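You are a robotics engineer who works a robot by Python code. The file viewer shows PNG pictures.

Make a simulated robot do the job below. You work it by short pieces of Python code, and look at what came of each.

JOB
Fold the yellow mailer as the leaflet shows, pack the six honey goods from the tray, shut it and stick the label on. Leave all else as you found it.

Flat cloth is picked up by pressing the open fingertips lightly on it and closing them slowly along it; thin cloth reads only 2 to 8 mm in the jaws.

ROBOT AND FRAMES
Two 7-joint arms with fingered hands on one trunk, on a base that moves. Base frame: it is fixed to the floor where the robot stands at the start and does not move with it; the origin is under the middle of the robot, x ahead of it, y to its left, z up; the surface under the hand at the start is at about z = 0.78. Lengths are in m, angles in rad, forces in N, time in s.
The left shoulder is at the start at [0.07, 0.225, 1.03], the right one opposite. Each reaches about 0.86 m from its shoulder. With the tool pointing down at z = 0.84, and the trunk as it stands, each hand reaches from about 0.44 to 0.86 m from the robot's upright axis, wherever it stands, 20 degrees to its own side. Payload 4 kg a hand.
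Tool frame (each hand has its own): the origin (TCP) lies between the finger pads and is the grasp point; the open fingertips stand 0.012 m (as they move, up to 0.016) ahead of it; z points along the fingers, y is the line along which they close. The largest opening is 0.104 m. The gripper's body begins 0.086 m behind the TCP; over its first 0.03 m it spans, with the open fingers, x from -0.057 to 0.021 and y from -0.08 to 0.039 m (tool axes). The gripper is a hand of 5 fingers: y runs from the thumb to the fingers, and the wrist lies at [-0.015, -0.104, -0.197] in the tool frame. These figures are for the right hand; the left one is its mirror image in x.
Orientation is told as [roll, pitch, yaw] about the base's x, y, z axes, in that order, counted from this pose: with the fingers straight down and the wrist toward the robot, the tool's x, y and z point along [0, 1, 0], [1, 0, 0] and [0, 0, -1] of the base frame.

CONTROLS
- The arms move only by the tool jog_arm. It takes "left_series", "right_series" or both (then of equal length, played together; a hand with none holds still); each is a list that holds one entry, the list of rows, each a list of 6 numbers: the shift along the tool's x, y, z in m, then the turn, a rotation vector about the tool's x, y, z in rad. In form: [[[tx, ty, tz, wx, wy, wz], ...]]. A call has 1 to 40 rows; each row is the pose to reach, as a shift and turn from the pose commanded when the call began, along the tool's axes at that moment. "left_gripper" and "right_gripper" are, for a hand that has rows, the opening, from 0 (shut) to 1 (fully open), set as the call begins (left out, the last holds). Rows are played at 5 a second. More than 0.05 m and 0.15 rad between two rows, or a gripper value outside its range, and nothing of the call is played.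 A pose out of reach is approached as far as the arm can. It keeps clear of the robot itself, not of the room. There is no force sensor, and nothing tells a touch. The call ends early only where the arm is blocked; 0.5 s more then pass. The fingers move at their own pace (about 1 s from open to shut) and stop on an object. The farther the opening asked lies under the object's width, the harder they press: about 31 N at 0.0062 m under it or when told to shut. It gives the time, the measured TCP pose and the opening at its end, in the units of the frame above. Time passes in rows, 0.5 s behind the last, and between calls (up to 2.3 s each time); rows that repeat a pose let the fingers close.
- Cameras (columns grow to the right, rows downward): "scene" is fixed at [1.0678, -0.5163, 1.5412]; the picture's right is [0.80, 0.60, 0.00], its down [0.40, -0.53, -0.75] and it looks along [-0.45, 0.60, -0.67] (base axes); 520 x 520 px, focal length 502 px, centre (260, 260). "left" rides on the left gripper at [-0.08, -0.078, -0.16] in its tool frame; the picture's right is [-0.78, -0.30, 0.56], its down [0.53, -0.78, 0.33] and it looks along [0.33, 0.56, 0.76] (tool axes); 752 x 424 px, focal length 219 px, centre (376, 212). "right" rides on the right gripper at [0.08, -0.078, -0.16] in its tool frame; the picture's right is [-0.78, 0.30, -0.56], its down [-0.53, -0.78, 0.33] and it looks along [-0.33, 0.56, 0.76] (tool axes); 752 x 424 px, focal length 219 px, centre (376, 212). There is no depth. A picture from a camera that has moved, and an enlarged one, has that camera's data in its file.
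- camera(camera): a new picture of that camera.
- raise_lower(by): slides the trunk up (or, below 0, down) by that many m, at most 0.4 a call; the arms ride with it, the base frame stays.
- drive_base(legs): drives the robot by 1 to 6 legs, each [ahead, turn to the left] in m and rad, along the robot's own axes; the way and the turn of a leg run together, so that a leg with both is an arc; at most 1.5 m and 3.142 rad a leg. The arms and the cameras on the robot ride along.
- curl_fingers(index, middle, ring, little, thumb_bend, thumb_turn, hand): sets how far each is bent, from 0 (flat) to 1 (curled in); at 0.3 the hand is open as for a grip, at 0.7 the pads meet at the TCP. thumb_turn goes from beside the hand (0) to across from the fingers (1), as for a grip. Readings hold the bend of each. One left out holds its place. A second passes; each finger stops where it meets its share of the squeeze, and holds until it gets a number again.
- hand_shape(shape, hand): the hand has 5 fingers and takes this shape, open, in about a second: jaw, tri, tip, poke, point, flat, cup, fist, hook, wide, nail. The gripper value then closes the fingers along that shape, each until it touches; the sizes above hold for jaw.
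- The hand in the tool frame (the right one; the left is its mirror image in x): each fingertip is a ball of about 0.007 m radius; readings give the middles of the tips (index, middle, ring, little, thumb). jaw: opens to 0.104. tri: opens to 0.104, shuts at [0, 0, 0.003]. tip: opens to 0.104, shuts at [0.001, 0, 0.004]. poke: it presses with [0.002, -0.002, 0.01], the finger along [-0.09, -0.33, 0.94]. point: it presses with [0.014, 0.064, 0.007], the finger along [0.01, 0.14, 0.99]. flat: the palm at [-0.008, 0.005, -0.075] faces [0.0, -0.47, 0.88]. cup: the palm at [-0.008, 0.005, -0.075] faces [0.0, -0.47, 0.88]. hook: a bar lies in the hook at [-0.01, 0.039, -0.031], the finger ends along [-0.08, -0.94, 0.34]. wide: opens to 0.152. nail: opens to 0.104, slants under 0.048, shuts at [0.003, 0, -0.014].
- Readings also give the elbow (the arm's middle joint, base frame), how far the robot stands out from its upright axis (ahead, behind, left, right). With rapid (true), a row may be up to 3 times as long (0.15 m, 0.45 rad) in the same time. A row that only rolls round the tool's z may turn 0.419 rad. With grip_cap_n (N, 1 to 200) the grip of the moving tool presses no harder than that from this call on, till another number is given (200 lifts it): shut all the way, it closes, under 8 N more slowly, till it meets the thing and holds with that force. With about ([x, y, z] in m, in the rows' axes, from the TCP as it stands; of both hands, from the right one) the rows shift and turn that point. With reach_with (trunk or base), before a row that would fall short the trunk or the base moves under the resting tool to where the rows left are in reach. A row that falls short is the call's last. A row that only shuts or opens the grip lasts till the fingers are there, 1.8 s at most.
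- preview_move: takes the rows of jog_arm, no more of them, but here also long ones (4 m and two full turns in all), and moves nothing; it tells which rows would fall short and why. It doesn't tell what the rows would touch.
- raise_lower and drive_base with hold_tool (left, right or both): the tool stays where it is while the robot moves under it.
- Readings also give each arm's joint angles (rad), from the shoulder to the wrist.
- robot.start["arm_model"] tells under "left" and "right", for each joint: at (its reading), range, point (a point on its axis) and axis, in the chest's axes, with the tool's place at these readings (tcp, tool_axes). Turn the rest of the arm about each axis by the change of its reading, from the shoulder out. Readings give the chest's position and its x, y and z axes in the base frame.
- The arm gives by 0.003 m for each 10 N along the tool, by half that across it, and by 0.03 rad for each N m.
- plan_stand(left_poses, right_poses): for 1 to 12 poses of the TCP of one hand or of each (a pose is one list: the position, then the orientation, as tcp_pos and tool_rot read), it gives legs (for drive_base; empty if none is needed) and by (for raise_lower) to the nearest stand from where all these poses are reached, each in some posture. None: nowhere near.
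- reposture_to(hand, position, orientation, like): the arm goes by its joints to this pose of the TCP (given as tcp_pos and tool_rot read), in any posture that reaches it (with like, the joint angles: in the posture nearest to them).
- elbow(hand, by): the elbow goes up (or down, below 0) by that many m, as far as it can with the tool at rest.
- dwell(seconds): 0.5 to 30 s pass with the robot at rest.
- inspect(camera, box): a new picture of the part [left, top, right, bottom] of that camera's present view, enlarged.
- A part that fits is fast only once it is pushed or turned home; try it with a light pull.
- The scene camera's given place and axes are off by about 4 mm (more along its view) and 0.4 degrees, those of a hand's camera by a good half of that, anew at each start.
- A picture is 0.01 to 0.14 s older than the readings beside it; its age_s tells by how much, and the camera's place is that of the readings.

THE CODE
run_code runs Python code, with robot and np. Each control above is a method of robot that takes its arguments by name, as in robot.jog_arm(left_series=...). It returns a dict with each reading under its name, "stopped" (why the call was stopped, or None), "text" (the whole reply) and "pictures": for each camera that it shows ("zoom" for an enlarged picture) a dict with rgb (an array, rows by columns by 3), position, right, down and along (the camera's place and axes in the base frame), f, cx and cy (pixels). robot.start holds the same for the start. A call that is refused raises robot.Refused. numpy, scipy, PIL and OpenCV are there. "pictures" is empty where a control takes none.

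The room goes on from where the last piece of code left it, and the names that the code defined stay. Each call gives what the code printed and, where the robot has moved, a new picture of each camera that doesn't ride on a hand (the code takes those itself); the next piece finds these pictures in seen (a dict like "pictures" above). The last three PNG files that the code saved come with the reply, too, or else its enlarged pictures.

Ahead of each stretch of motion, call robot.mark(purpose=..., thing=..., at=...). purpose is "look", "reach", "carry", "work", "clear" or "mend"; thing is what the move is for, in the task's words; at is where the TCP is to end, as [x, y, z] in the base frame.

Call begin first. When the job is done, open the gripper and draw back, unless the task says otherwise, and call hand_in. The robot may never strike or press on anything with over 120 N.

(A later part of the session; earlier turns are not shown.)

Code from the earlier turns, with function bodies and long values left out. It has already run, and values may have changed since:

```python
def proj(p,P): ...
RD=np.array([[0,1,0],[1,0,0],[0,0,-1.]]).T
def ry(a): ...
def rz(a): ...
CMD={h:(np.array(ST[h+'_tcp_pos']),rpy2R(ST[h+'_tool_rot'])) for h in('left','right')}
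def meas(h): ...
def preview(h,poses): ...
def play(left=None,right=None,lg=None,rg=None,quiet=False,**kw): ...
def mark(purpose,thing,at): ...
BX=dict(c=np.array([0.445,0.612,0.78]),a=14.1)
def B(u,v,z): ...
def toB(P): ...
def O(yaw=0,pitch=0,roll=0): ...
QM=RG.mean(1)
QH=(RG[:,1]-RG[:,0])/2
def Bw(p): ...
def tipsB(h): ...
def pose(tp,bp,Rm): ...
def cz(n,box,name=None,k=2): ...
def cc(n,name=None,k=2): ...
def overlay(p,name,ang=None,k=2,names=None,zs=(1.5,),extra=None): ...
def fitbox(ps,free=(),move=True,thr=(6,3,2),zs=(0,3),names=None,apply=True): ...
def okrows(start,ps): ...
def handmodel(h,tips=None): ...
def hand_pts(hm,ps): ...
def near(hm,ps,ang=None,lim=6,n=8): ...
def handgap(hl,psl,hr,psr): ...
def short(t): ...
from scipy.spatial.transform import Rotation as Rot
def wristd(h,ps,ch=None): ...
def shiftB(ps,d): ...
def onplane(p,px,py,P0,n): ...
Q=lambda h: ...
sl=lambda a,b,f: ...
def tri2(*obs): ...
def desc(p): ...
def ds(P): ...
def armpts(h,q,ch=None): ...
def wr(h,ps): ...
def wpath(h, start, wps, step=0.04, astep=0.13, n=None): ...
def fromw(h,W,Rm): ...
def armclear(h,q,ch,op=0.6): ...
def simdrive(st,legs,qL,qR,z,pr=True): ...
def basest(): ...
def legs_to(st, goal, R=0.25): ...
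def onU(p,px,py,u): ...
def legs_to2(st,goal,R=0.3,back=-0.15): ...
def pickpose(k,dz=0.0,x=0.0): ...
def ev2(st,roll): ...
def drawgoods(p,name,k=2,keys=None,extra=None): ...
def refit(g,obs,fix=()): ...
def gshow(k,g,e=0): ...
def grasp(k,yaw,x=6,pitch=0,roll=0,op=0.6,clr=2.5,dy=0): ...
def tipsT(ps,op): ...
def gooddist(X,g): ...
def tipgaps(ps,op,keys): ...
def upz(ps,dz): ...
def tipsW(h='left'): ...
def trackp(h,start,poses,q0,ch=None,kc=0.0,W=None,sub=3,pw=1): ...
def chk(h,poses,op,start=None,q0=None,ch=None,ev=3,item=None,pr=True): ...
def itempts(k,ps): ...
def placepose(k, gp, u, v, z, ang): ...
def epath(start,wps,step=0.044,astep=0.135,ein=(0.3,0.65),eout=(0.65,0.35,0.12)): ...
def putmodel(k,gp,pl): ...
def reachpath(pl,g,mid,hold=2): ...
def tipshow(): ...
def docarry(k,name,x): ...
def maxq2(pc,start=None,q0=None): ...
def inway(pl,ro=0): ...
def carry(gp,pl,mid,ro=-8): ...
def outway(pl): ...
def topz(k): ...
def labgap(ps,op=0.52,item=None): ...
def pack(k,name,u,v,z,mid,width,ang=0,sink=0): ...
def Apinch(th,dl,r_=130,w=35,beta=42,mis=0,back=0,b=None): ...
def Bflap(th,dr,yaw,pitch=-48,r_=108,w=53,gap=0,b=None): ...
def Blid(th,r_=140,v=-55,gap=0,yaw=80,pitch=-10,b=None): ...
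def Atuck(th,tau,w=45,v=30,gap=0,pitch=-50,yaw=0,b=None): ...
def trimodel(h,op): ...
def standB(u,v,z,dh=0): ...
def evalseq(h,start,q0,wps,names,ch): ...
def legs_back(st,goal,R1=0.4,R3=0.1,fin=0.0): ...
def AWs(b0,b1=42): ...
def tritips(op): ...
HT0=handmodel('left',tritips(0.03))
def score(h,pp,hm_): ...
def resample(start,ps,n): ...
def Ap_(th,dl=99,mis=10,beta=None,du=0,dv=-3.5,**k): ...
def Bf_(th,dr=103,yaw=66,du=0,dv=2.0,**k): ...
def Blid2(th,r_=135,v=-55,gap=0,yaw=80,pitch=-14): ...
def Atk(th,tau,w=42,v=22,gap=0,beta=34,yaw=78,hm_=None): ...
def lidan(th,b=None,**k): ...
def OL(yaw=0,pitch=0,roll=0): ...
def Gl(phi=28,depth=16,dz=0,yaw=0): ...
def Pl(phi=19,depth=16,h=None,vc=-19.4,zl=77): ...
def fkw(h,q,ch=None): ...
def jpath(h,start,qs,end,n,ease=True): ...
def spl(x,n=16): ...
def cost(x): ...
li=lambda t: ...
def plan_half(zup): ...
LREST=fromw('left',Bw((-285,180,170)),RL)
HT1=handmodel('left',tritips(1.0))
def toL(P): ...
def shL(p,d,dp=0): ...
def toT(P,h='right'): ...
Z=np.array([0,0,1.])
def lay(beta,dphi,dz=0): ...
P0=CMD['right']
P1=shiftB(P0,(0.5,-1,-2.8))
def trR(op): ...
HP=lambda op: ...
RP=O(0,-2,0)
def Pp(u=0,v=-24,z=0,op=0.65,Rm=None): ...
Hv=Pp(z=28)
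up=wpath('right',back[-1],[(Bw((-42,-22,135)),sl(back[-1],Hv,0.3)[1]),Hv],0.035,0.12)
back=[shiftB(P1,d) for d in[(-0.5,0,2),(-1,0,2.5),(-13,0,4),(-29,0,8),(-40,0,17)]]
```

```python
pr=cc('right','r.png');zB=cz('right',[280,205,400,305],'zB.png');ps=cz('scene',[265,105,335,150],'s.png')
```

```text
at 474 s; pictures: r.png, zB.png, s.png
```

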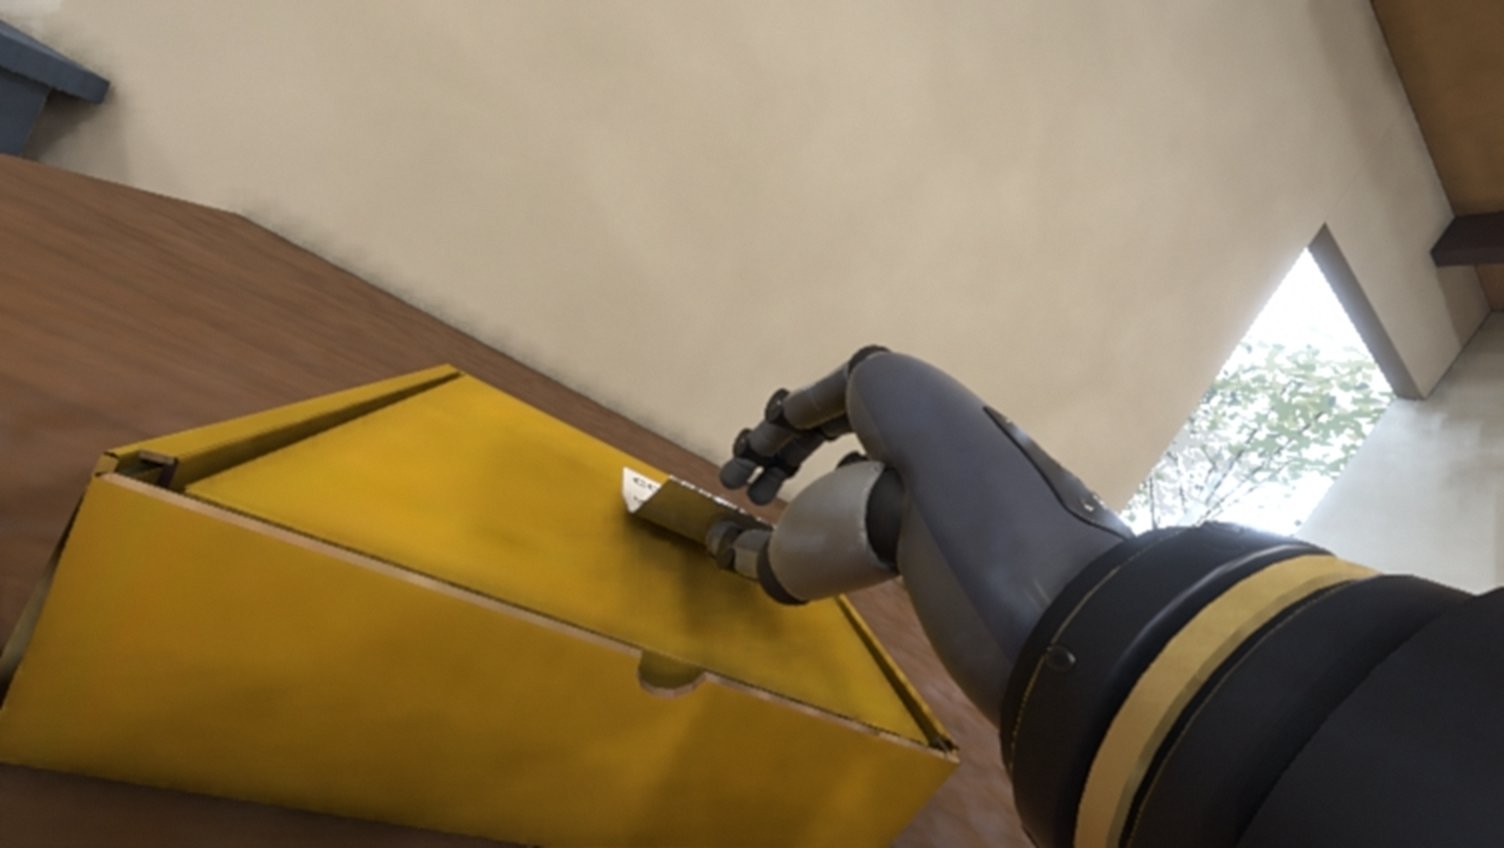

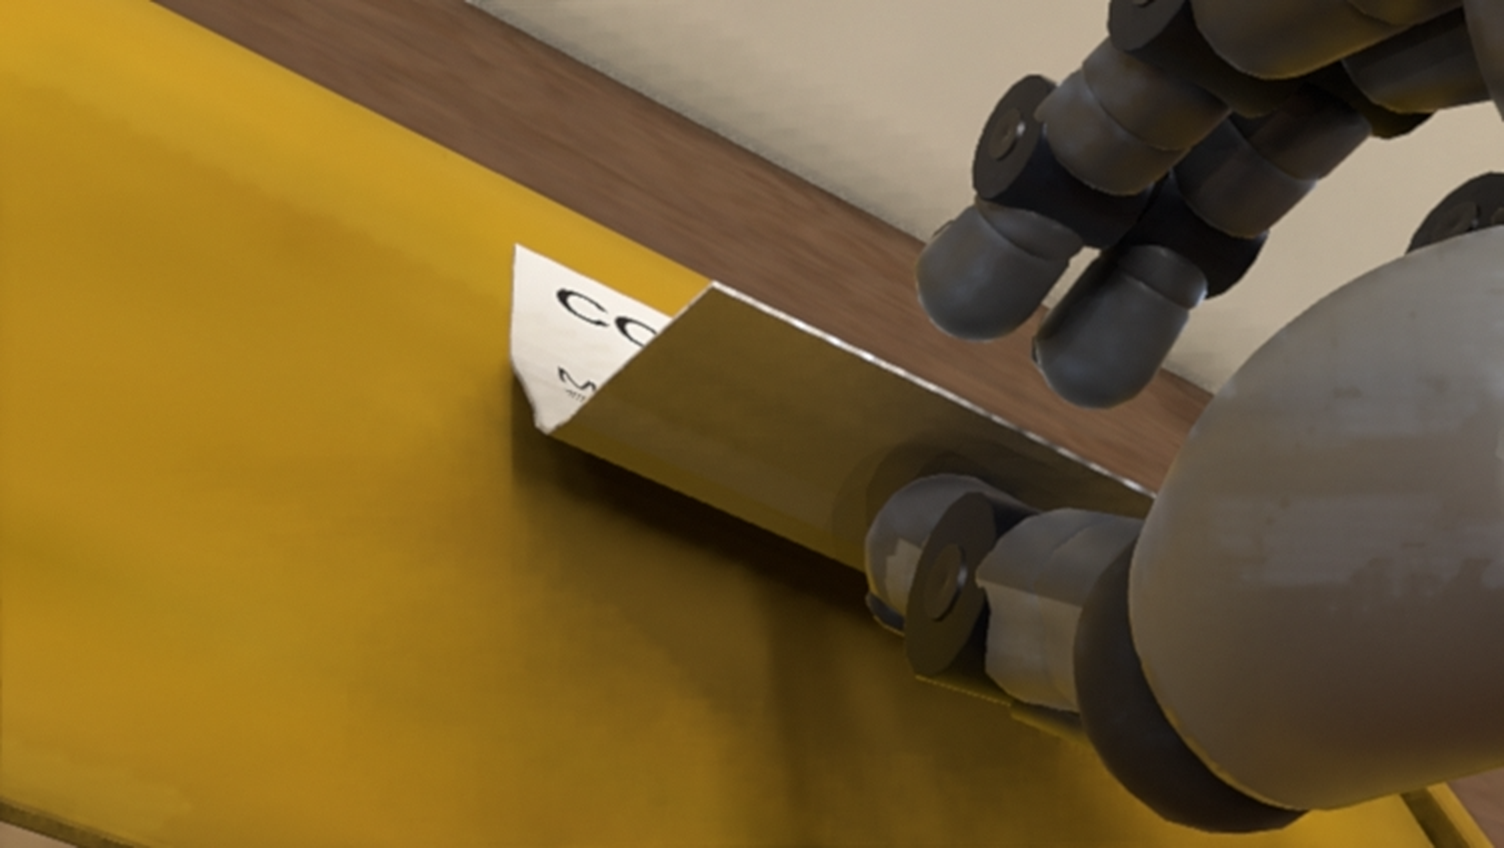

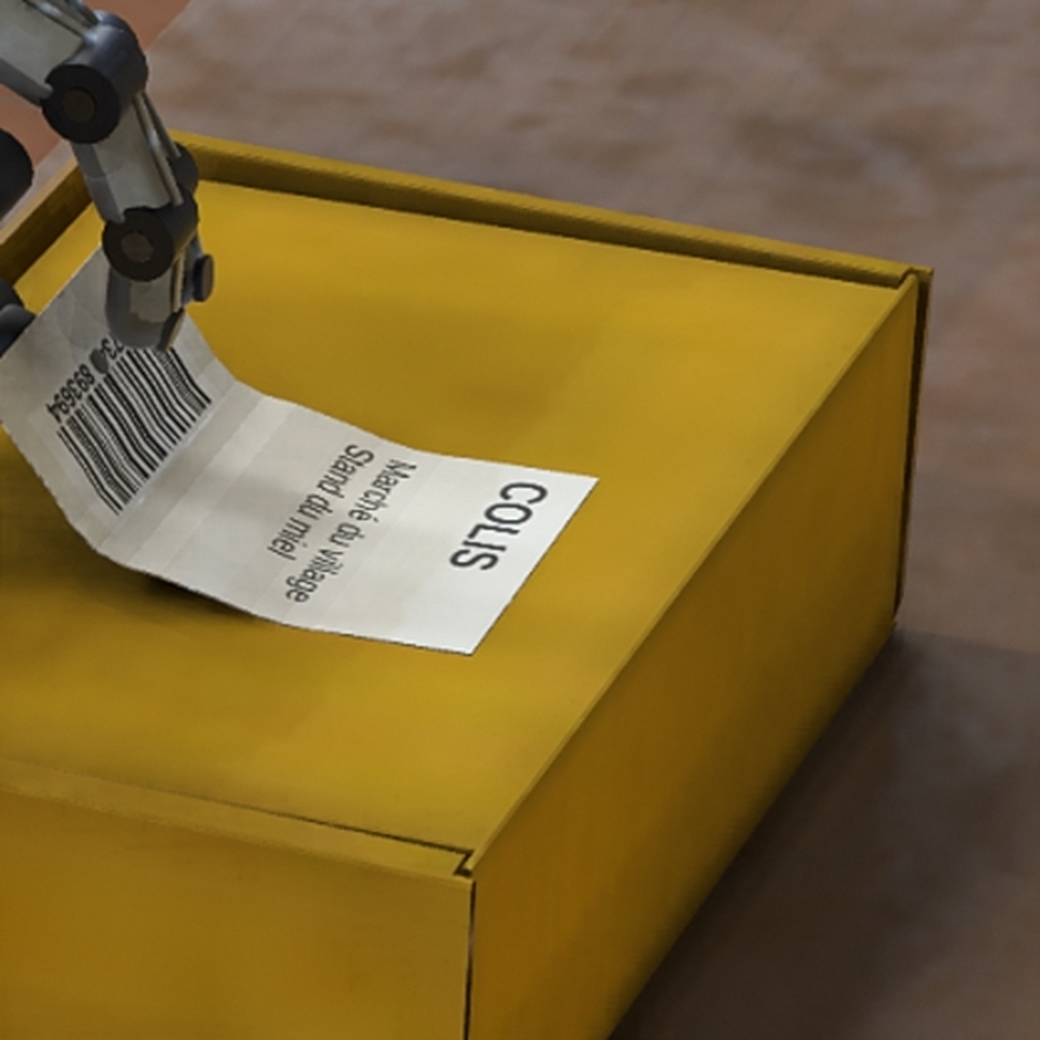

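```python
SB2=[225,80,335,190]
ps=cz('scene',SB2,'s.png');ps2=cz('scene',[250,98,315,143],'s2.png')
cB,aB=BX['c'].copy(),BX['a']
for nm,px in [('botBR',(295,174)),('botFR',(239,166))]:
    pass
BX['c']=Bw((-38,-2,0));BX['a']=aB
fitbox([ps,pr],thr=(25,15,10,6,3,2),apply=True);print(BX,ds(BX['c']),((BX['c']-cB)@rz(aB)*1000).round(1),BX['a']-aB)
overlay(ps,'s.png',names=['lid','front','outR','stripL','stripR','back'],zs=(0,));overlay(pr,'r.png',names=['lid','front','stripL','stripR'],zs=(0,))
print(tipsB('right').round(1),desc(meas('right')))
```

```text
fit dxy,da [-3.44 -3.9  -5.81] {} n [447, 264] of [541, 409] med 0.31
{'c': array([0.3122, 0.6058, 0.7802]), 'a': np.float64(13.250114591095615)} [0.1609 0.2301] [-42.5  -4.6   0. ] -5.805351420891634
[[-21.  -15.  123.3]
 [-19.4 -29.9 120.9]
 [-79.6 -48.8 141.9]
 [-84.8 -59.7 144.9]
 [-37.5 -19.3  99.4]] ([-31.0, -22.0, 114.0], [-5.0, -51.0, 6.0])
at 474 s; pictures: s2.png, s.png, r.png
```

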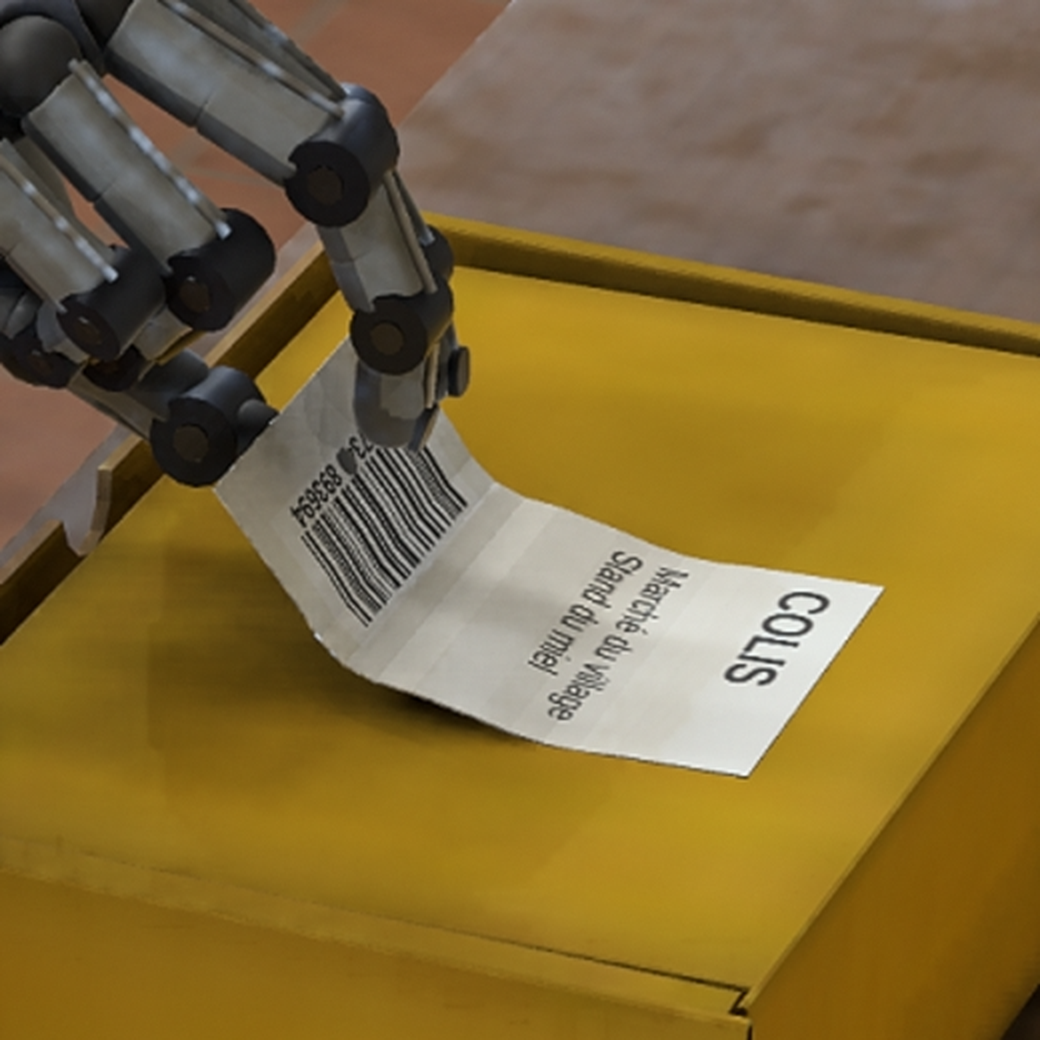

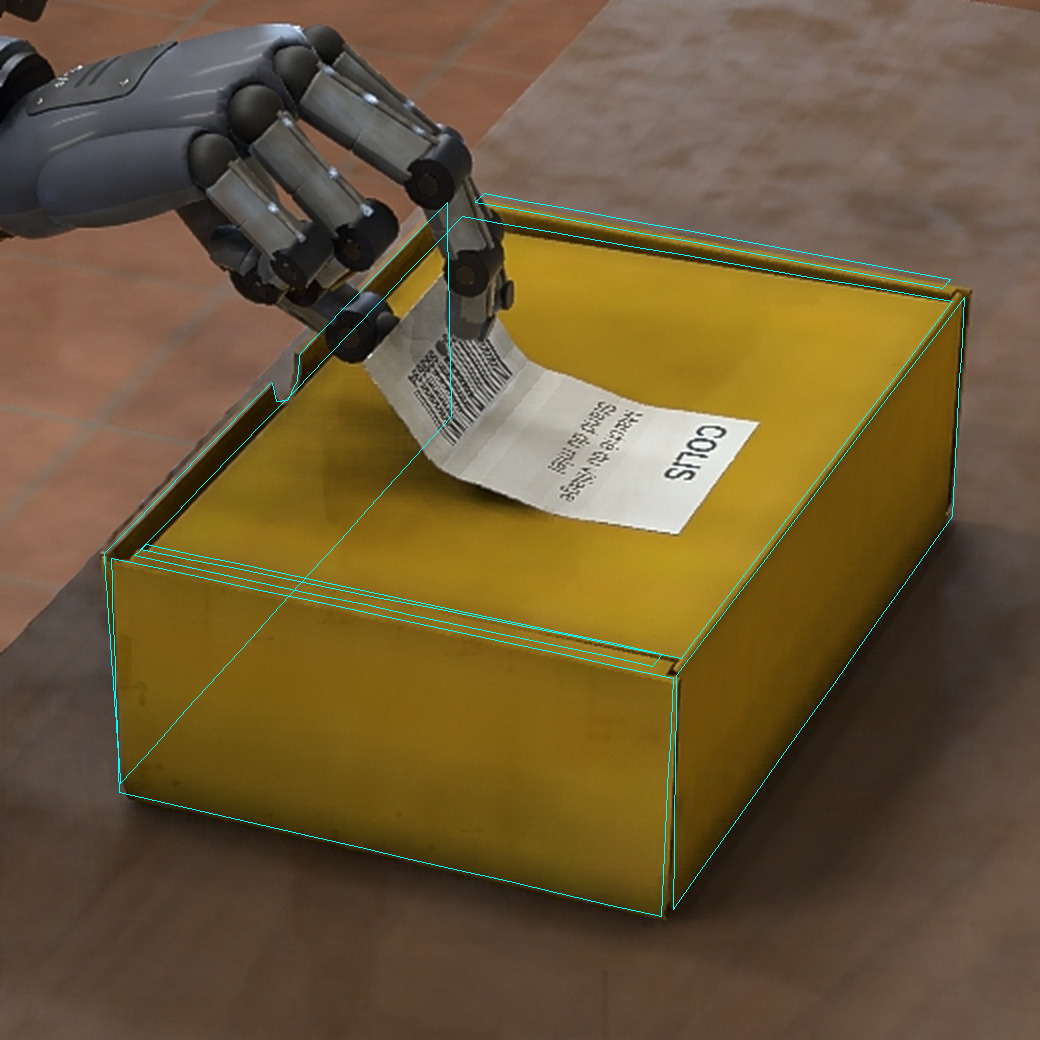

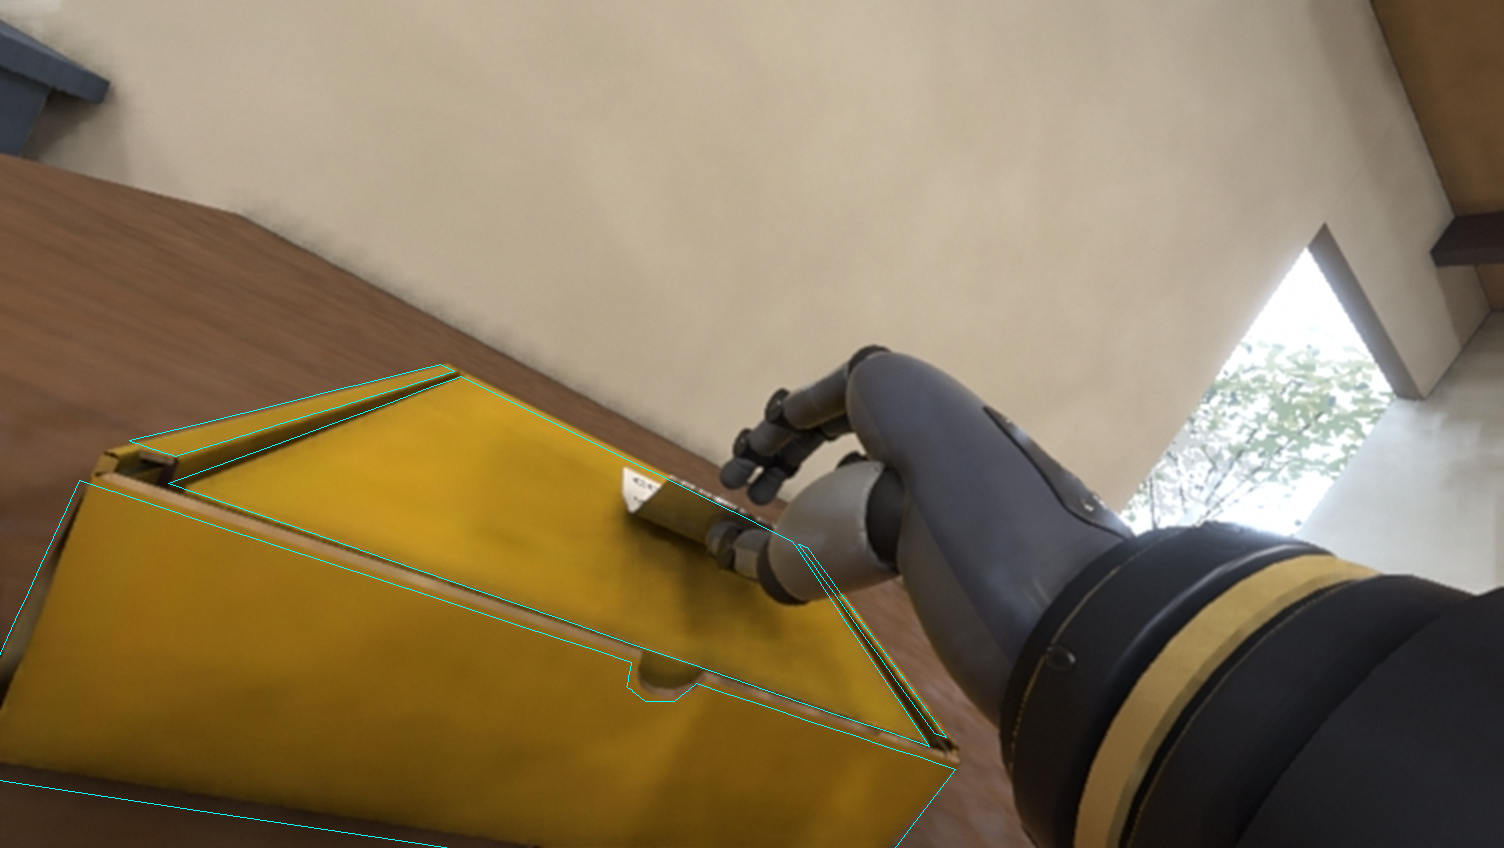

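```python
for k,o in {'farL':[(zB,516,244),(ps2,884,587)],'h2L':[(zB,511,358),(ps2,690,560)],'h1L':[(zB,545,432),(ps2,497,483)],'lidBL':[(pr,462,373),(ps,951,300)],'notchL':[(pr,640,654),(ps,297,355)],'notchR':[(pr,706,676),(ps,272,386)]}.items():
    X,e=tri2(*o);print(k,toB(X).round(1),e)
for nm,px in [('farL',(884,587)),('farR',(747,777)),('h2L',(700,562)),('h2R',(555,746))]: print(nm,toB(onplane(ps2,*px,B(0,0,79),Z)).round(1))
ev=rz(BX['a'])@[0,1,0]
print('nearL',toB(onplane(zB,712,283,B(0,18,0),ev)).round(1),'nearR',toB(onplane(ps2,216,487,B(0,-58,0),ev)).round(1),'h1R',toB(onplane(ps2,345,665,B(0,-59,0),ev)).round(1))
print(desc(CMD['left']),Q('left'))
```

```text
farL [57.5 19.2 80.8] [0.9, 0.9]
h2L [20.7 17.9 79.1] [0.7, 0.7]
h1L [-16.9  17.3  87.2] [0.9, 0.9]
lidBL [ 84.5 123.5  80.4] [0.9, 0.9]
notchL [-91.1   8.6  78.8] [1.2, 1.2]
notchR [-89.8 -14.4  78.5] [0.6, 0.6]
farL [56.5 20.7 79. ]
farR [ 58.8 -55.8  79. ]
h2L [22.6 16.7 79. ]
h2R [ 24.1 -58.6  79. ]
nearL [-45.3  18.  118.1] nearR [-40.7 -58.  114.6] h1R [-15.6 -59.   86.5]
([-74.0, 276.0, 130.0], [94.0, 0.0, -74.0]) [-0.188  0.778 -0.363  2.393 -0.672 -1.393  2.688]
at 474 s; pictures: none, as the robot has not moved
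```

```python
hmR=handmodel('right');R_now=CMD['right']
def Lpin(Rm,u=32,v=-17,z=0,hm_=None,zl=79.3):
    hm_=hm_ or HT0;p=pose([0,0,3],[u,v,120],Rm);X=hand_pts(hm_,p);dz=(X[:,2]-hm_[2]).min()-zl
    return shiftB(p,(0,0,z-dz))
out=[]
for yaw in (-90,-60,-30,0,30,60,90):
  for ty in (-90,-60,-30,0):
    for tilt in (0,20,35,50):
        if tilt==0 and ty!=0: continue
        # tool z leans by tilt toward azimuth ty
        Rm=rz(BX['a']+ty)@ry(-tilt)@rz(-ty)@rz(yaw)@RD
        p=Lpin(Rm);g=handgap(HT0,p,hmR,R_now)
        if g[0]<12: continue
        X=hand_pts(HT0,p);low=X[:,2]-HT0[2]-79.3;names=np.array(HT0[0]);tipl=[low[names==n].min().round(1) for n in('indexD','middleD','thumbD')]
        oth=low[~np.isin(names,['indexD','middleD','thumbD'])].min()
        if oth<6: continue
        pp=wpath('left',LREST,[upz(p,0.035),p],0.05,0.14);tr=trackp('left',LREST,pp,Q('left'),None,kc=0.03,sub=1)
        e=max(x[1] for x in tr)*1000;q=tr[-1][0];mg=min((QH-np.abs(x[0]-QM)).min() for x in tr)
        out.append((Rot.from_matrix(Rm@LREST[1].T).magnitude()*57.3,yaw,ty,tilt,g,tipl,round(oth),round(e,1),round(mg,2),round(wristd('left',p)),q.round(2),toB(wr('left',p)).round()))
for o in sorted(out,key=lambda x:x[0]):
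    if o[7]<3: print(round(o[0]),*o[1:])
```

```text
123 -30 -60 20 (13, 'camera', 'palm') [np.float64(5.3), np.float64(2.4), np.float64(-0.0)] 13 2.8 0.12 385 [ 1.03  0.74 -1.26  1.98  0.8  -0.75  0.67] [-82. 102. 244.]
162 -90 -90 35 (27, 'indexM', 'indexD') [np.float64(8.9), np.float64(9.3), np.float64(-0.0)] 7 2.7 0.16 528 [ 1.08  0.59 -1.25  1.33 -0.72  1.07  1.67] [ 47. 183. 196.]
165 -90 -60 35 (13, 'indexP', 'indexM') [np.float64(5.0), np.float64(10.5), np.float64(-0.0)] 8 2.3 0.15 476 [ 1.09  0.72 -1.32  1.59 -0.82  0.76  1.56] [ -3. 173. 207.]
at 474 s; pictures: none, as the robot has not moved
```

```python
out=[]
for yaw in (-75,-60,-45,-30,-15,0,30,60,90,120):
  for ty in (-110,-90,-70,-50,-30,-10,10):
    for tilt in (10,20,30,40,50):
        Rm=rz(BX['a']+ty)@ry(-tilt)@rz(-ty)@rz(yaw)@RD
        p=Lpin(Rm,u=36,v=-6);g=handgap(HT0,p,hmR,R_now)
        if g[0]<14: continue
        X=hand_pts(HT0,p);low=X[:,2]-HT0[2]-79.3;names=np.array(HT0[0]);tipl=[float(low[names==n].min().round(1)) for n in('indexD','middleD','thumbD')]
        oth=low[~np.isin(names,['indexD','middleD','thumbD'])].min()
        if oth<6: continue
        wd=wristd('left',p)
        if wd<270: continue
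        pp=wpath('left',LREST,[upz(p,0.035),p],0.047,0.14);tr=trackp('left',LREST,pp,Q('left'),None,kc=0.03,sub=1)
        e=max(x[1] for x in tr)*1000;q=tr[-1][0];mg=min((QH-np.abs(x[0]-QM)).min() for x in tr)
        out.append((Rot.from_matrix(Rm@LREST[1].T).magnitude()*57.3,yaw,ty,tilt,g,tipl,round(oth),round(float(e),1),round(float(mg),2),round(wd),q.round(2),toB(wr('left',p)).round()))
print(len(out))
for o in [o for o in sorted(out,key=lambda x:x[0]) if o[7]<8][:45]: print(round(o[0]),*o[1:])
```

```text
117
76 30 -70 40 (14, 'thenar', 'indexD') [11.5, -0.0, 8.9] 8 4.8 0.11 362 [ 0.59  0.48 -0.75  2.07  0.43 -1.35  1.54] [-106.   77.  249.]
87 30 -90 30 (22, 'thenar', 'indexD') [8.1, 0.0, 9.9] 8 5.6 0.11 398 [ 0.71  0.34 -0.71  1.93  0.56 -1.66  1.38] [-62.  60. 286.]
88 0 -70 50 (25, 'thenar', 'indexD') [12.7, 0.0, 2.5] 7 3.3 0.15 379 [ 0.72  0.82 -1.1   2.    0.41 -0.49  1.51] [-114.  136.  182.]
88 30 -90 20 (18, 'thenar', 'indexD') [5.6, 0.0, 7.4] 10 5.2 0.1 402 [ 0.74  0.26 -0.75  1.91  0.39 -1.81  1.31] [-62.  26. 293.]
91 30 -90 10 (16, 'thenar', 'indexM') [3.0, -0.0, 4.6] 11 4.9 0.01 411 [ 0.76  0.18 -0.8   1.88  0.22 -1.92  1.23] [-62. -10. 294.]
92 0 -70 40 (21, 'thenar', 'indexD') [10.7, 0.0, 2.5] 12 3.5 0.13 371 [ 0.73  0.75 -1.02  2.03  0.53 -0.75  1.3 ] [-108.  119.  212.]
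94 30 -110 10 (19, 'thenar', 'indexD') [2.3, 0.0, 5.1] 11 6.2 0.0 422 [ 0.79  0.16 -0.8   1.83  0.27 -1.95  1.21] [-49. -11. 299.]
94 30 -110 20 (24, 'thumbP', 'indexD') [4.4, -0.0, 8.4] 9 5.6 0.04 425 [ 0.79  0.21 -0.73  1.82  0.46 -1.89  1.26] [-37.  23. 304.]
95 30 -110 30 (28, 'thumbP', 'indexD') [6.3, 0.0, 11.4] 6 5.8 0.12 433 [ 0.79  0.27 -0.68  1.79  0.66 -1.8   1.3 ] [-24.  58. 302.]
96 0 -70 30 (17, 'thenar', 'indexD') [8.4, 0.0, 2.4] 13 3.6 0.12 369 [ 0.75  0.66 -0.97  2.04  0.57 -1.02  1.16] [-100.   97.  239.]
98 0 -90 40 (27, 'thumbP', 'indexD') [11.6, 0.0, 6.9] 9 4.0 0.13 401 [ 0.81  0.71 -0.97  1.92  0.97 -0.88  1.06] [-68. 134. 237.]
101 0 -90 30 (24, 'thumbP', 'indexD') [9.1, 0.0, 5.9] 11 3.8 0.12 395 [ 0.81  0.62 -0.92  1.94  0.83 -1.11  1.04] [-68. 107. 258.]
102 -15 -70 40 (28, 'thenar', 'indexD') [10.1, 1.0, -0.0] 9 3.3 0.14 387 [ 0.92  0.85 -1.28  1.97  0.57 -0.43  1.19] [-99. 140. 197.]
102 0 -70 20 (14, 'thenar', 'indexD') [5.8, 0.0, 2.3] 13 3.7 0.11 374 [ 0.79  0.56 -0.94  2.02  0.55 -1.26  1.06] [-90.  70. 260.]
105 0 -90 20 (20, 'thenar', 'indexD') [6.3, -0.0, 4.6] 12 4.0 0.11 392 [ 0.83  0.53 -0.91  1.95  0.7  -1.32  1.01] [-68.  76. 274.]
107 -15 -70 30 (22, 'camera', 'palm') [7.4, 0.3, -0.0] 11 3.0 0.13 382 [ 0.89  0.77 -1.15  1.99  0.7  -0.72  0.98] [-91. 120. 226.]
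107 -15 -90 40 (32, 'thumbP', 'indexD') [11.0, 0.0, 3.6] 11 3.7 0.14 416 [ 1.02  0.82 -1.29  1.86  1.21 -0.52  0.77] [-61. 154. 218.]
107 0 -110 40 (31, 'thumbP', 'indexD') [11.1, -0.0, 10.6] 7 4.6 0.14 439 [ 0.85  0.58 -0.87  1.76  1.18 -1.17  0.9 ] [-22. 135. 262.]
108 0 -110 30 (29, 'thumbP', 'indexD') [8.7, -0.0, 8.8] 9 4.5 0.12 425 [ 0.86  0.53 -0.87  1.82  0.99 -1.3   0.94] [-33. 106. 277.]
109 0 -90 10 (16, 'thenar', 'indexD') [3.3, 0.0, 3.2] 12 3.8 0.11 394 [ 0.85  0.43 -0.92  1.95  0.58 -1.51  0.95] [-68.  44. 284.]
109 0 -110 20 (25, 'thumbP', 'indexD') [6.0, -0.0, 6.6] 10 4.4 0.12 413 [ 0.87  0.47 -0.88  1.87  0.81 -1.43  0.95] [-44.  74. 287.]
111 -15 -90 30 (29, 'thumbP', 'indexD') [8.6, 0.0, 3.3] 12 3.6 0.13 406 [ 0.93  0.73 -1.11  1.9   1.03 -0.81  0.79] [-61. 130. 243.]
111 0 -110 10 (18, 'thenar', 'indexD') [3.2, 0.0, 4.2] 12 4.2 0.11 405 [ 0.87  0.41 -0.91  1.9   0.63 -1.55  0.93] [-56.  42. 290.]
112 -15 -70 20 (20, 'thenar', 'indexD') [5.0, -0.0, 0.4] 14 3.2 0.12 382 [ 0.89  0.67 -1.07  1.99  0.72 -0.99  0.86] [-82.  96. 252.]
113 -30 -70 40 (35, 'thumbP', 'indexD') [11.3, 4.3, 0.0] 7 6.8 0.15 407 [ 1.19  0.88 -1.62  1.89  0.46 -0.11  1.24] [-83. 160. 187.]
114 -15 -110 40 (35, 'thumbP', 'indexD') [11.6, 0.0, 7.9] 9 4.3 0.14 451 [ 0.95  0.68 -1.05  1.71  1.44 -0.9   0.58] [-17. 155. 243.]
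115 -15 -90 20 (25, 'thenar', 'indexD') [6.0, 0.0, 2.9] 13 3.5 0.12 401 [ 0.92  0.64 -1.03  1.92  0.89 -1.06  0.78] [-61. 101. 264.]
116 -15 -110 30 (32, 'thumbP', 'indexD') [9.1, 0.0, 6.6] 10 3.9 0.13 435 [ 0.94  0.64 -1.01  1.78  1.2  -1.04  0.66] [-27. 129. 263.]
118 -30 -70 30 (30, 'camera', 'palm') [8.4, 2.8, -0.0] 10 3.6 0.14 400 [ 1.17  0.84 -1.5   1.92  0.9  -0.38  0.76] [-77. 142. 218.]
118 -15 -50 10 (14, 'thenar', 'indexD') [1.9, 0.1, -0.0] 14 3.1 0.11 381 [ 0.9   0.56 -1.04  2.    0.61 -1.25  0.8 ] [-82.  61. 268.]
118 -15 -70 10 (18, 'thenar', 'indexD') [2.6, 0.0, 1.1] 13 3.4 0.11 389 [ 0.91  0.56 -1.03  1.96  0.7  -1.24  0.78] [-72.  67. 273.]
119 -15 -110 20 (28, 'thumbP', 'indexD') [6.3, 0.0, 5.2] 11 3.8 0.12 421 [ 0.94  0.58 -0.99  1.84  1.01 -1.18  0.71] [-37.  99. 277.]
120 -15 -90 10 (21, 'thenar', 'indexD') [3.1, 0.0, 2.3] 13 3.7 0.11 399 [ 0.93  0.55 -1.02  1.93  0.77 -1.27  0.75] [-61.  70. 279.]
121 -30 -90 30 (36, 'thumbP', 'indexD') [7.6, 0.0, 0.6] 12 3.2 0.14 425 [ 1.19  0.8  -1.46  1.82  1.4  -0.48  0.4 ] [-47. 150. 230.]
121 -15 -110 10 (23, 'thenar', 'indexD') [3.3, 0.0, 3.5] 12 3.7 0.11 410 [ 0.94  0.52 -1.    1.88  0.83 -1.33  0.72] [-49.  68. 285.]
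123 -30 -110 40 (40, 'thumbP', 'indexD') [11.3, 0.0, 4.7] 11 4.7 0.15 469 [ 1.11  0.74 -1.31  1.63  1.86 -0.69  0.08] [ -5. 173. 224.]
124 -30 -70 20 (21, 'camera', 'palm') [5.2, 1.3, 0.0] 13 3.0 0.12 398 [ 1.06  0.76 -1.28  1.93  0.96 -0.72  0.59] [-68. 118. 246.]
125 -30 -110 30 (37, 'thumbP', 'indexD') [8.9, 0.0, 4.2] 12 3.5 0.14 452 [ 1.07  0.7  -1.2   1.71  1.52 -0.82  0.28] [-14. 149. 248.]
125 -30 -90 20 (32, 'thenar', 'indexD') [5.3, 0.0, 1.0] 14 3.2 0.13 417 [ 1.07  0.72 -1.23  1.85  1.16 -0.8   0.47] [-47. 123. 255.]
126 -45 -90 40 (44, 'thumbP', 'indexD') [11.0, 3.2, 0.0] 7 7.8 0.16 462 [ 1.54  0.75 -2.04  1.66  0.27  0.35  1.59] [-27. 187. 190.]
128 -30 -110 20 (34, 'thumbP', 'indexD') [6.1, -0.0, 3.5] 12 3.5 0.13 436 [ 1.05  0.66 -1.15  1.77  1.27 -0.96  0.39] [-24. 121. 267.]
130 -30 -50 10 (14, 'camera', 'palm') [1.9, 0.8, -0.0] 15 3.0 0.11 393 [ 1.02  0.65 -1.17  1.95  0.84 -1.02  0.55] [-68.  84. 267.]
130 -30 -70 10 (20, 'camera', 'palm') [2.1, 0.0, 0.2] 14 3.2 0.12 402 [ 1.03  0.65 -1.16  1.91  0.93 -1.02  0.52] [-58.  90. 269.]
130 -45 -50 30 (29, 'camera', 'palm') [7.9, 7.5, -0.0] 9 6.3 0.13 397 [ 1.35  0.85 -1.75  1.93  0.56 -0.19  0.84] [-82. 144. 212.]
130 -30 -90 10 (27, 'thenar', 'indexD') [2.8, -0.0, 1.4] 13 3.4 0.12 412 [ 1.04  0.63 -1.14  1.87  1.01 -1.05  0.49] [-47.  93. 274.]
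at 474 s; pictures: none, as the robot has not moved
```

```python
def Rlean(yaw,ty,tilt): return rz(BX['a']+ty)@ry(-tilt)@rz(-ty)@rz(yaw)@RD
RLp=Rlean(0,-88,37)
tm=tritips(0.03)[1]
def Lp_(u,v,z=0,Rm=None,zl=79.0): return pose(tm,[u,v,zl+0.012*u+7+z],RLp if Rm is None else Rm)
PH=Lp_(35,-10,9)
via=sl(LREST,PH,0.6);via=(Bw((8,105,140)),via[1])
pl1=epath(LREST,[via,shiftB(PH,(0,14,18)),PH],step=0.04,astep=0.13,ein=(0.35,0.7),eout=(0.7,0.4,0.15))
print(len(pl1),okrows(LREST,pl1))
tr=trackp('left',LREST,pl1,Q('left'),None,kc=0.03)
AR,rR,_=armpts('right',Q('right'))
for i,(p,(q,e,_)) in enumerate(zip(pl1,tr)):
    op=max(0.03,1-0.2*i);hm_=handmodel('left',tritips(op));A,r_,_=armpts('left',q)
    print(i,desc(p),q.round(2),'e%.1f wd%.0f'%(e*1000,wristd('left',p)),handgap(hm_,p,hmR,R_now),near(hm_,p,lim=30,n=1),'arms',round((np.linalg.norm(A[:,None]-AR,axis=-1)*1000-r_[:,None]-rR).min()))
print(short(preview('left',pl1)))
```

```text
17 True
0 ([-69.0, 268.0, 131.0], [92.0, -1.0, -73.0]) [-0.18  0.78 -0.37  2.4  -0.64 -1.38  2.65] e0.0 wd269 (39, 'wrist', 'camera')  arms 108
1 ([-60.0, 253.0, 133.0], [87.0, -2.0, -72.0]) [-0.15  0.79 -0.39  2.41 -0.6  -1.34  2.59] e0.1 wd267 (38, 'wrist', 'camera')  arms 108
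2 ([-47.0, 232.0, 136.0], [80.0, -4.0, -69.0]) [-0.1   0.82 -0.42  2.41 -0.53 -1.28  2.51] e0.2 wd266 (37, 'wrist', 'camera')  arms 108
3 ([-35.0, 211.0, 138.0], [74.0, -6.0, -67.0]) [-0.04  0.85 -0.45  2.41 -0.44 -1.22  2.43] e0.2 wd267 (38, 'wrist', 'camera')  arms 110
4 ([-25.0, 190.0, 139.0], [67.0, -7.0, -64.0]) [ 0.02  0.87 -0.48  2.4  -0.35 -1.17  2.34] e0.2 wd269 (39, 'wrist', 'camera')  arms 113
5 ([-15.0, 169.0, 139.0], [60.0, -8.0, -61.0]) [ 0.1   0.89 -0.51  2.39 -0.24 -1.12  2.24] e0.2 wd273 (42, 'wrist', 'camera')  arms 117
6 ([-7.0, 149.0, 140.0], [53.0, -8.0, -58.0]) [ 0.18  0.9  -0.56  2.37 -0.12 -1.07  2.14] e0.2 wd278 (46, 'wrist', 'camera')  arms 121
7 ([1.0, 128.0, 140.0], [46.0, -9.0, -55.0]) [ 0.27  0.91 -0.61  2.35  0.01 -1.03  2.03] e0.2 wd285 (51, 'wrist', 'camera')  arms 127
8 ([7.0, 108.0, 140.0], [39.0, -9.0, -52.0]) [ 0.37  0.91 -0.66  2.32  0.15 -0.99  1.91] e0.2 wd294 (58, 'wrist', 'camera')  arms 133
9 ([12.0, 89.0, 140.0], [32.0, -8.0, -49.0]) [ 0.47  0.91 -0.72  2.28  0.3  -0.96  1.78] e0.2 wd305 (67, 'wrist', 'camera')  arms 140
10 ([17.0, 71.0, 138.0], [25.0, -7.0, -46.0]) [ 0.57  0.89 -0.78  2.23  0.44 -0.94  1.65] e0.2 wd317 (72, 'thumbD', 'indexM')  arms 148
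11 ([20.0, 52.0, 136.0], [18.0, -6.0, -43.0]) [ 0.66  0.87 -0.84  2.18  0.59 -0.93  1.51] e0.2 wd332 (57, 'thumbD', 'indexD')  arms 155
12 ([23.0, 33.0, 132.0], [11.0, -4.0, -41.0]) [ 0.75  0.83 -0.89  2.12  0.73 -0.93  1.37] e0.2 wd349 (43, 'thumbD', 'indexD')  arms 163
13 ([25.0, 13.0, 127.0], [5.0, -3.0, -38.0]) [ 0.82  0.78 -0.95  2.05  0.86 -0.94  1.22] e0.2 wd367 (29, 'thumbD', 'indexD')  arms 169
14 ([26.0, -2.0, 121.0], [0.0, -1.0, -37.0]) [ 0.87  0.74 -0.98  2.    0.93 -0.96  1.14] e0.1 wd379 (20, 'thumbP', 'indexD') middleD-lid:27o arms 171
15 ([26.0, -11.0, 109.0], [0.0, -1.0, -37.0]) [ 0.84  0.71 -0.99  1.99  0.88 -0.95  1.15] e0.0 wd382 (13, 'thumbP', 'indexD') middleD-lid:15o arms 160
16 ([26.0, -14.0, 104.0], [0.0, -1.0, -37.0]) [ 0.83  0.7  -0.99  1.99  0.87 -0.95  1.15] e0.0 wd383 (11, 'thumbP', 'indexD') middleD-lid:10o arms 156
every row is in reach
at 474 s; pictures: scene
```

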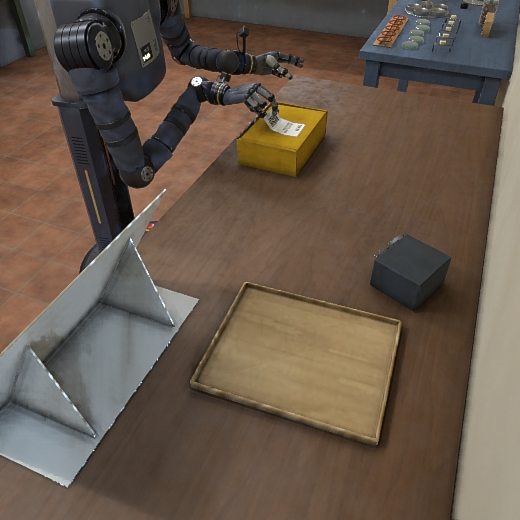

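```python
PH=Lp_(40,-8,9)
via=(Bw((12,107,140)),via[1])
pl1=epath(LREST,[via,shiftB(PH,(0,14,18)),PH],step=0.04,astep=0.13,ein=(0.35,0.7),eout=(0.7,0.4,0.15))
print([handgap(HT0,p,hmR,R_now)[0] for p in pl1],handgap(HT0,Lp_(40,-8,-4),hmR,R_now))
t=preview('left',pl1);print(short(t))
if t.startswith('every'):
    mark('mend','label',Lp_(40,-8,0)[0]);r=play(left=pl1,lg=0.03)
    print(tipsB('left').round(1))
```

```text
[39, 38, 37, 38, 40, 43, 47, 53, 61, 70, 75, 61, 47, 34, 25, 18, 16] (17, 'thumbP', 'indexD')
every row is in reach
left tcp [0.3463 0.6022 0.8804] rpy [-36.5  -1.3  13.9] err mm [ 1.2  1.4 -4. ] deg [0.5 0.1 0.3] gap 0.0038 q [ 0.89  0.72 -1.06  1.96  0.88 -0.9   1.17]
[[ 39.9 -20.1 102.3]
 [ 39.   -7.2  92.1]
 [ 24.2  42.2 130.4]
 [ 23.   53.9 128.9]
 [ 24.5 -13.3  98.5]]
at 478 s; pictures: scene
```

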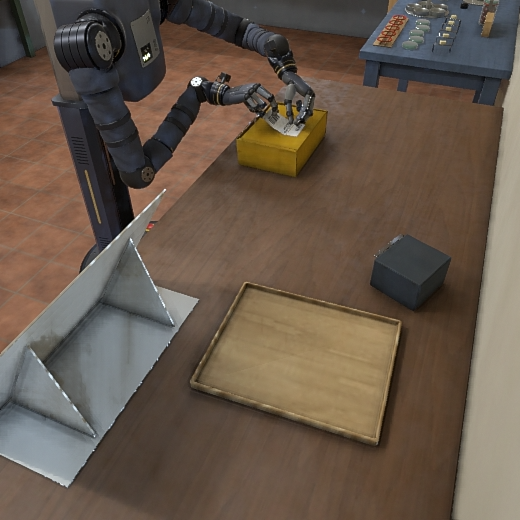

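```python
pl=cc('left','l.png');zB=cz('right',[270,185,400,295],'zB.png');ps2=cz('scene',[250,90,315,145],'s2.png')
print([(proj(zB,P)*2).round() for P in tipsW('left')],[(proj(ps2,P)*2).round() for P in tipsW('left')])
```

```text
[array([868., 415.]), array([760., 436.]), array([588.,  66.]), array([498.,  30.]), array([829., 454.])] [array([724., 593.]), array([742., 615.]), array([771., 285.]), array([787., 266.]), array([655., 581.])]
at 478 s; pictures: l.png, zB.png, s2.png
```

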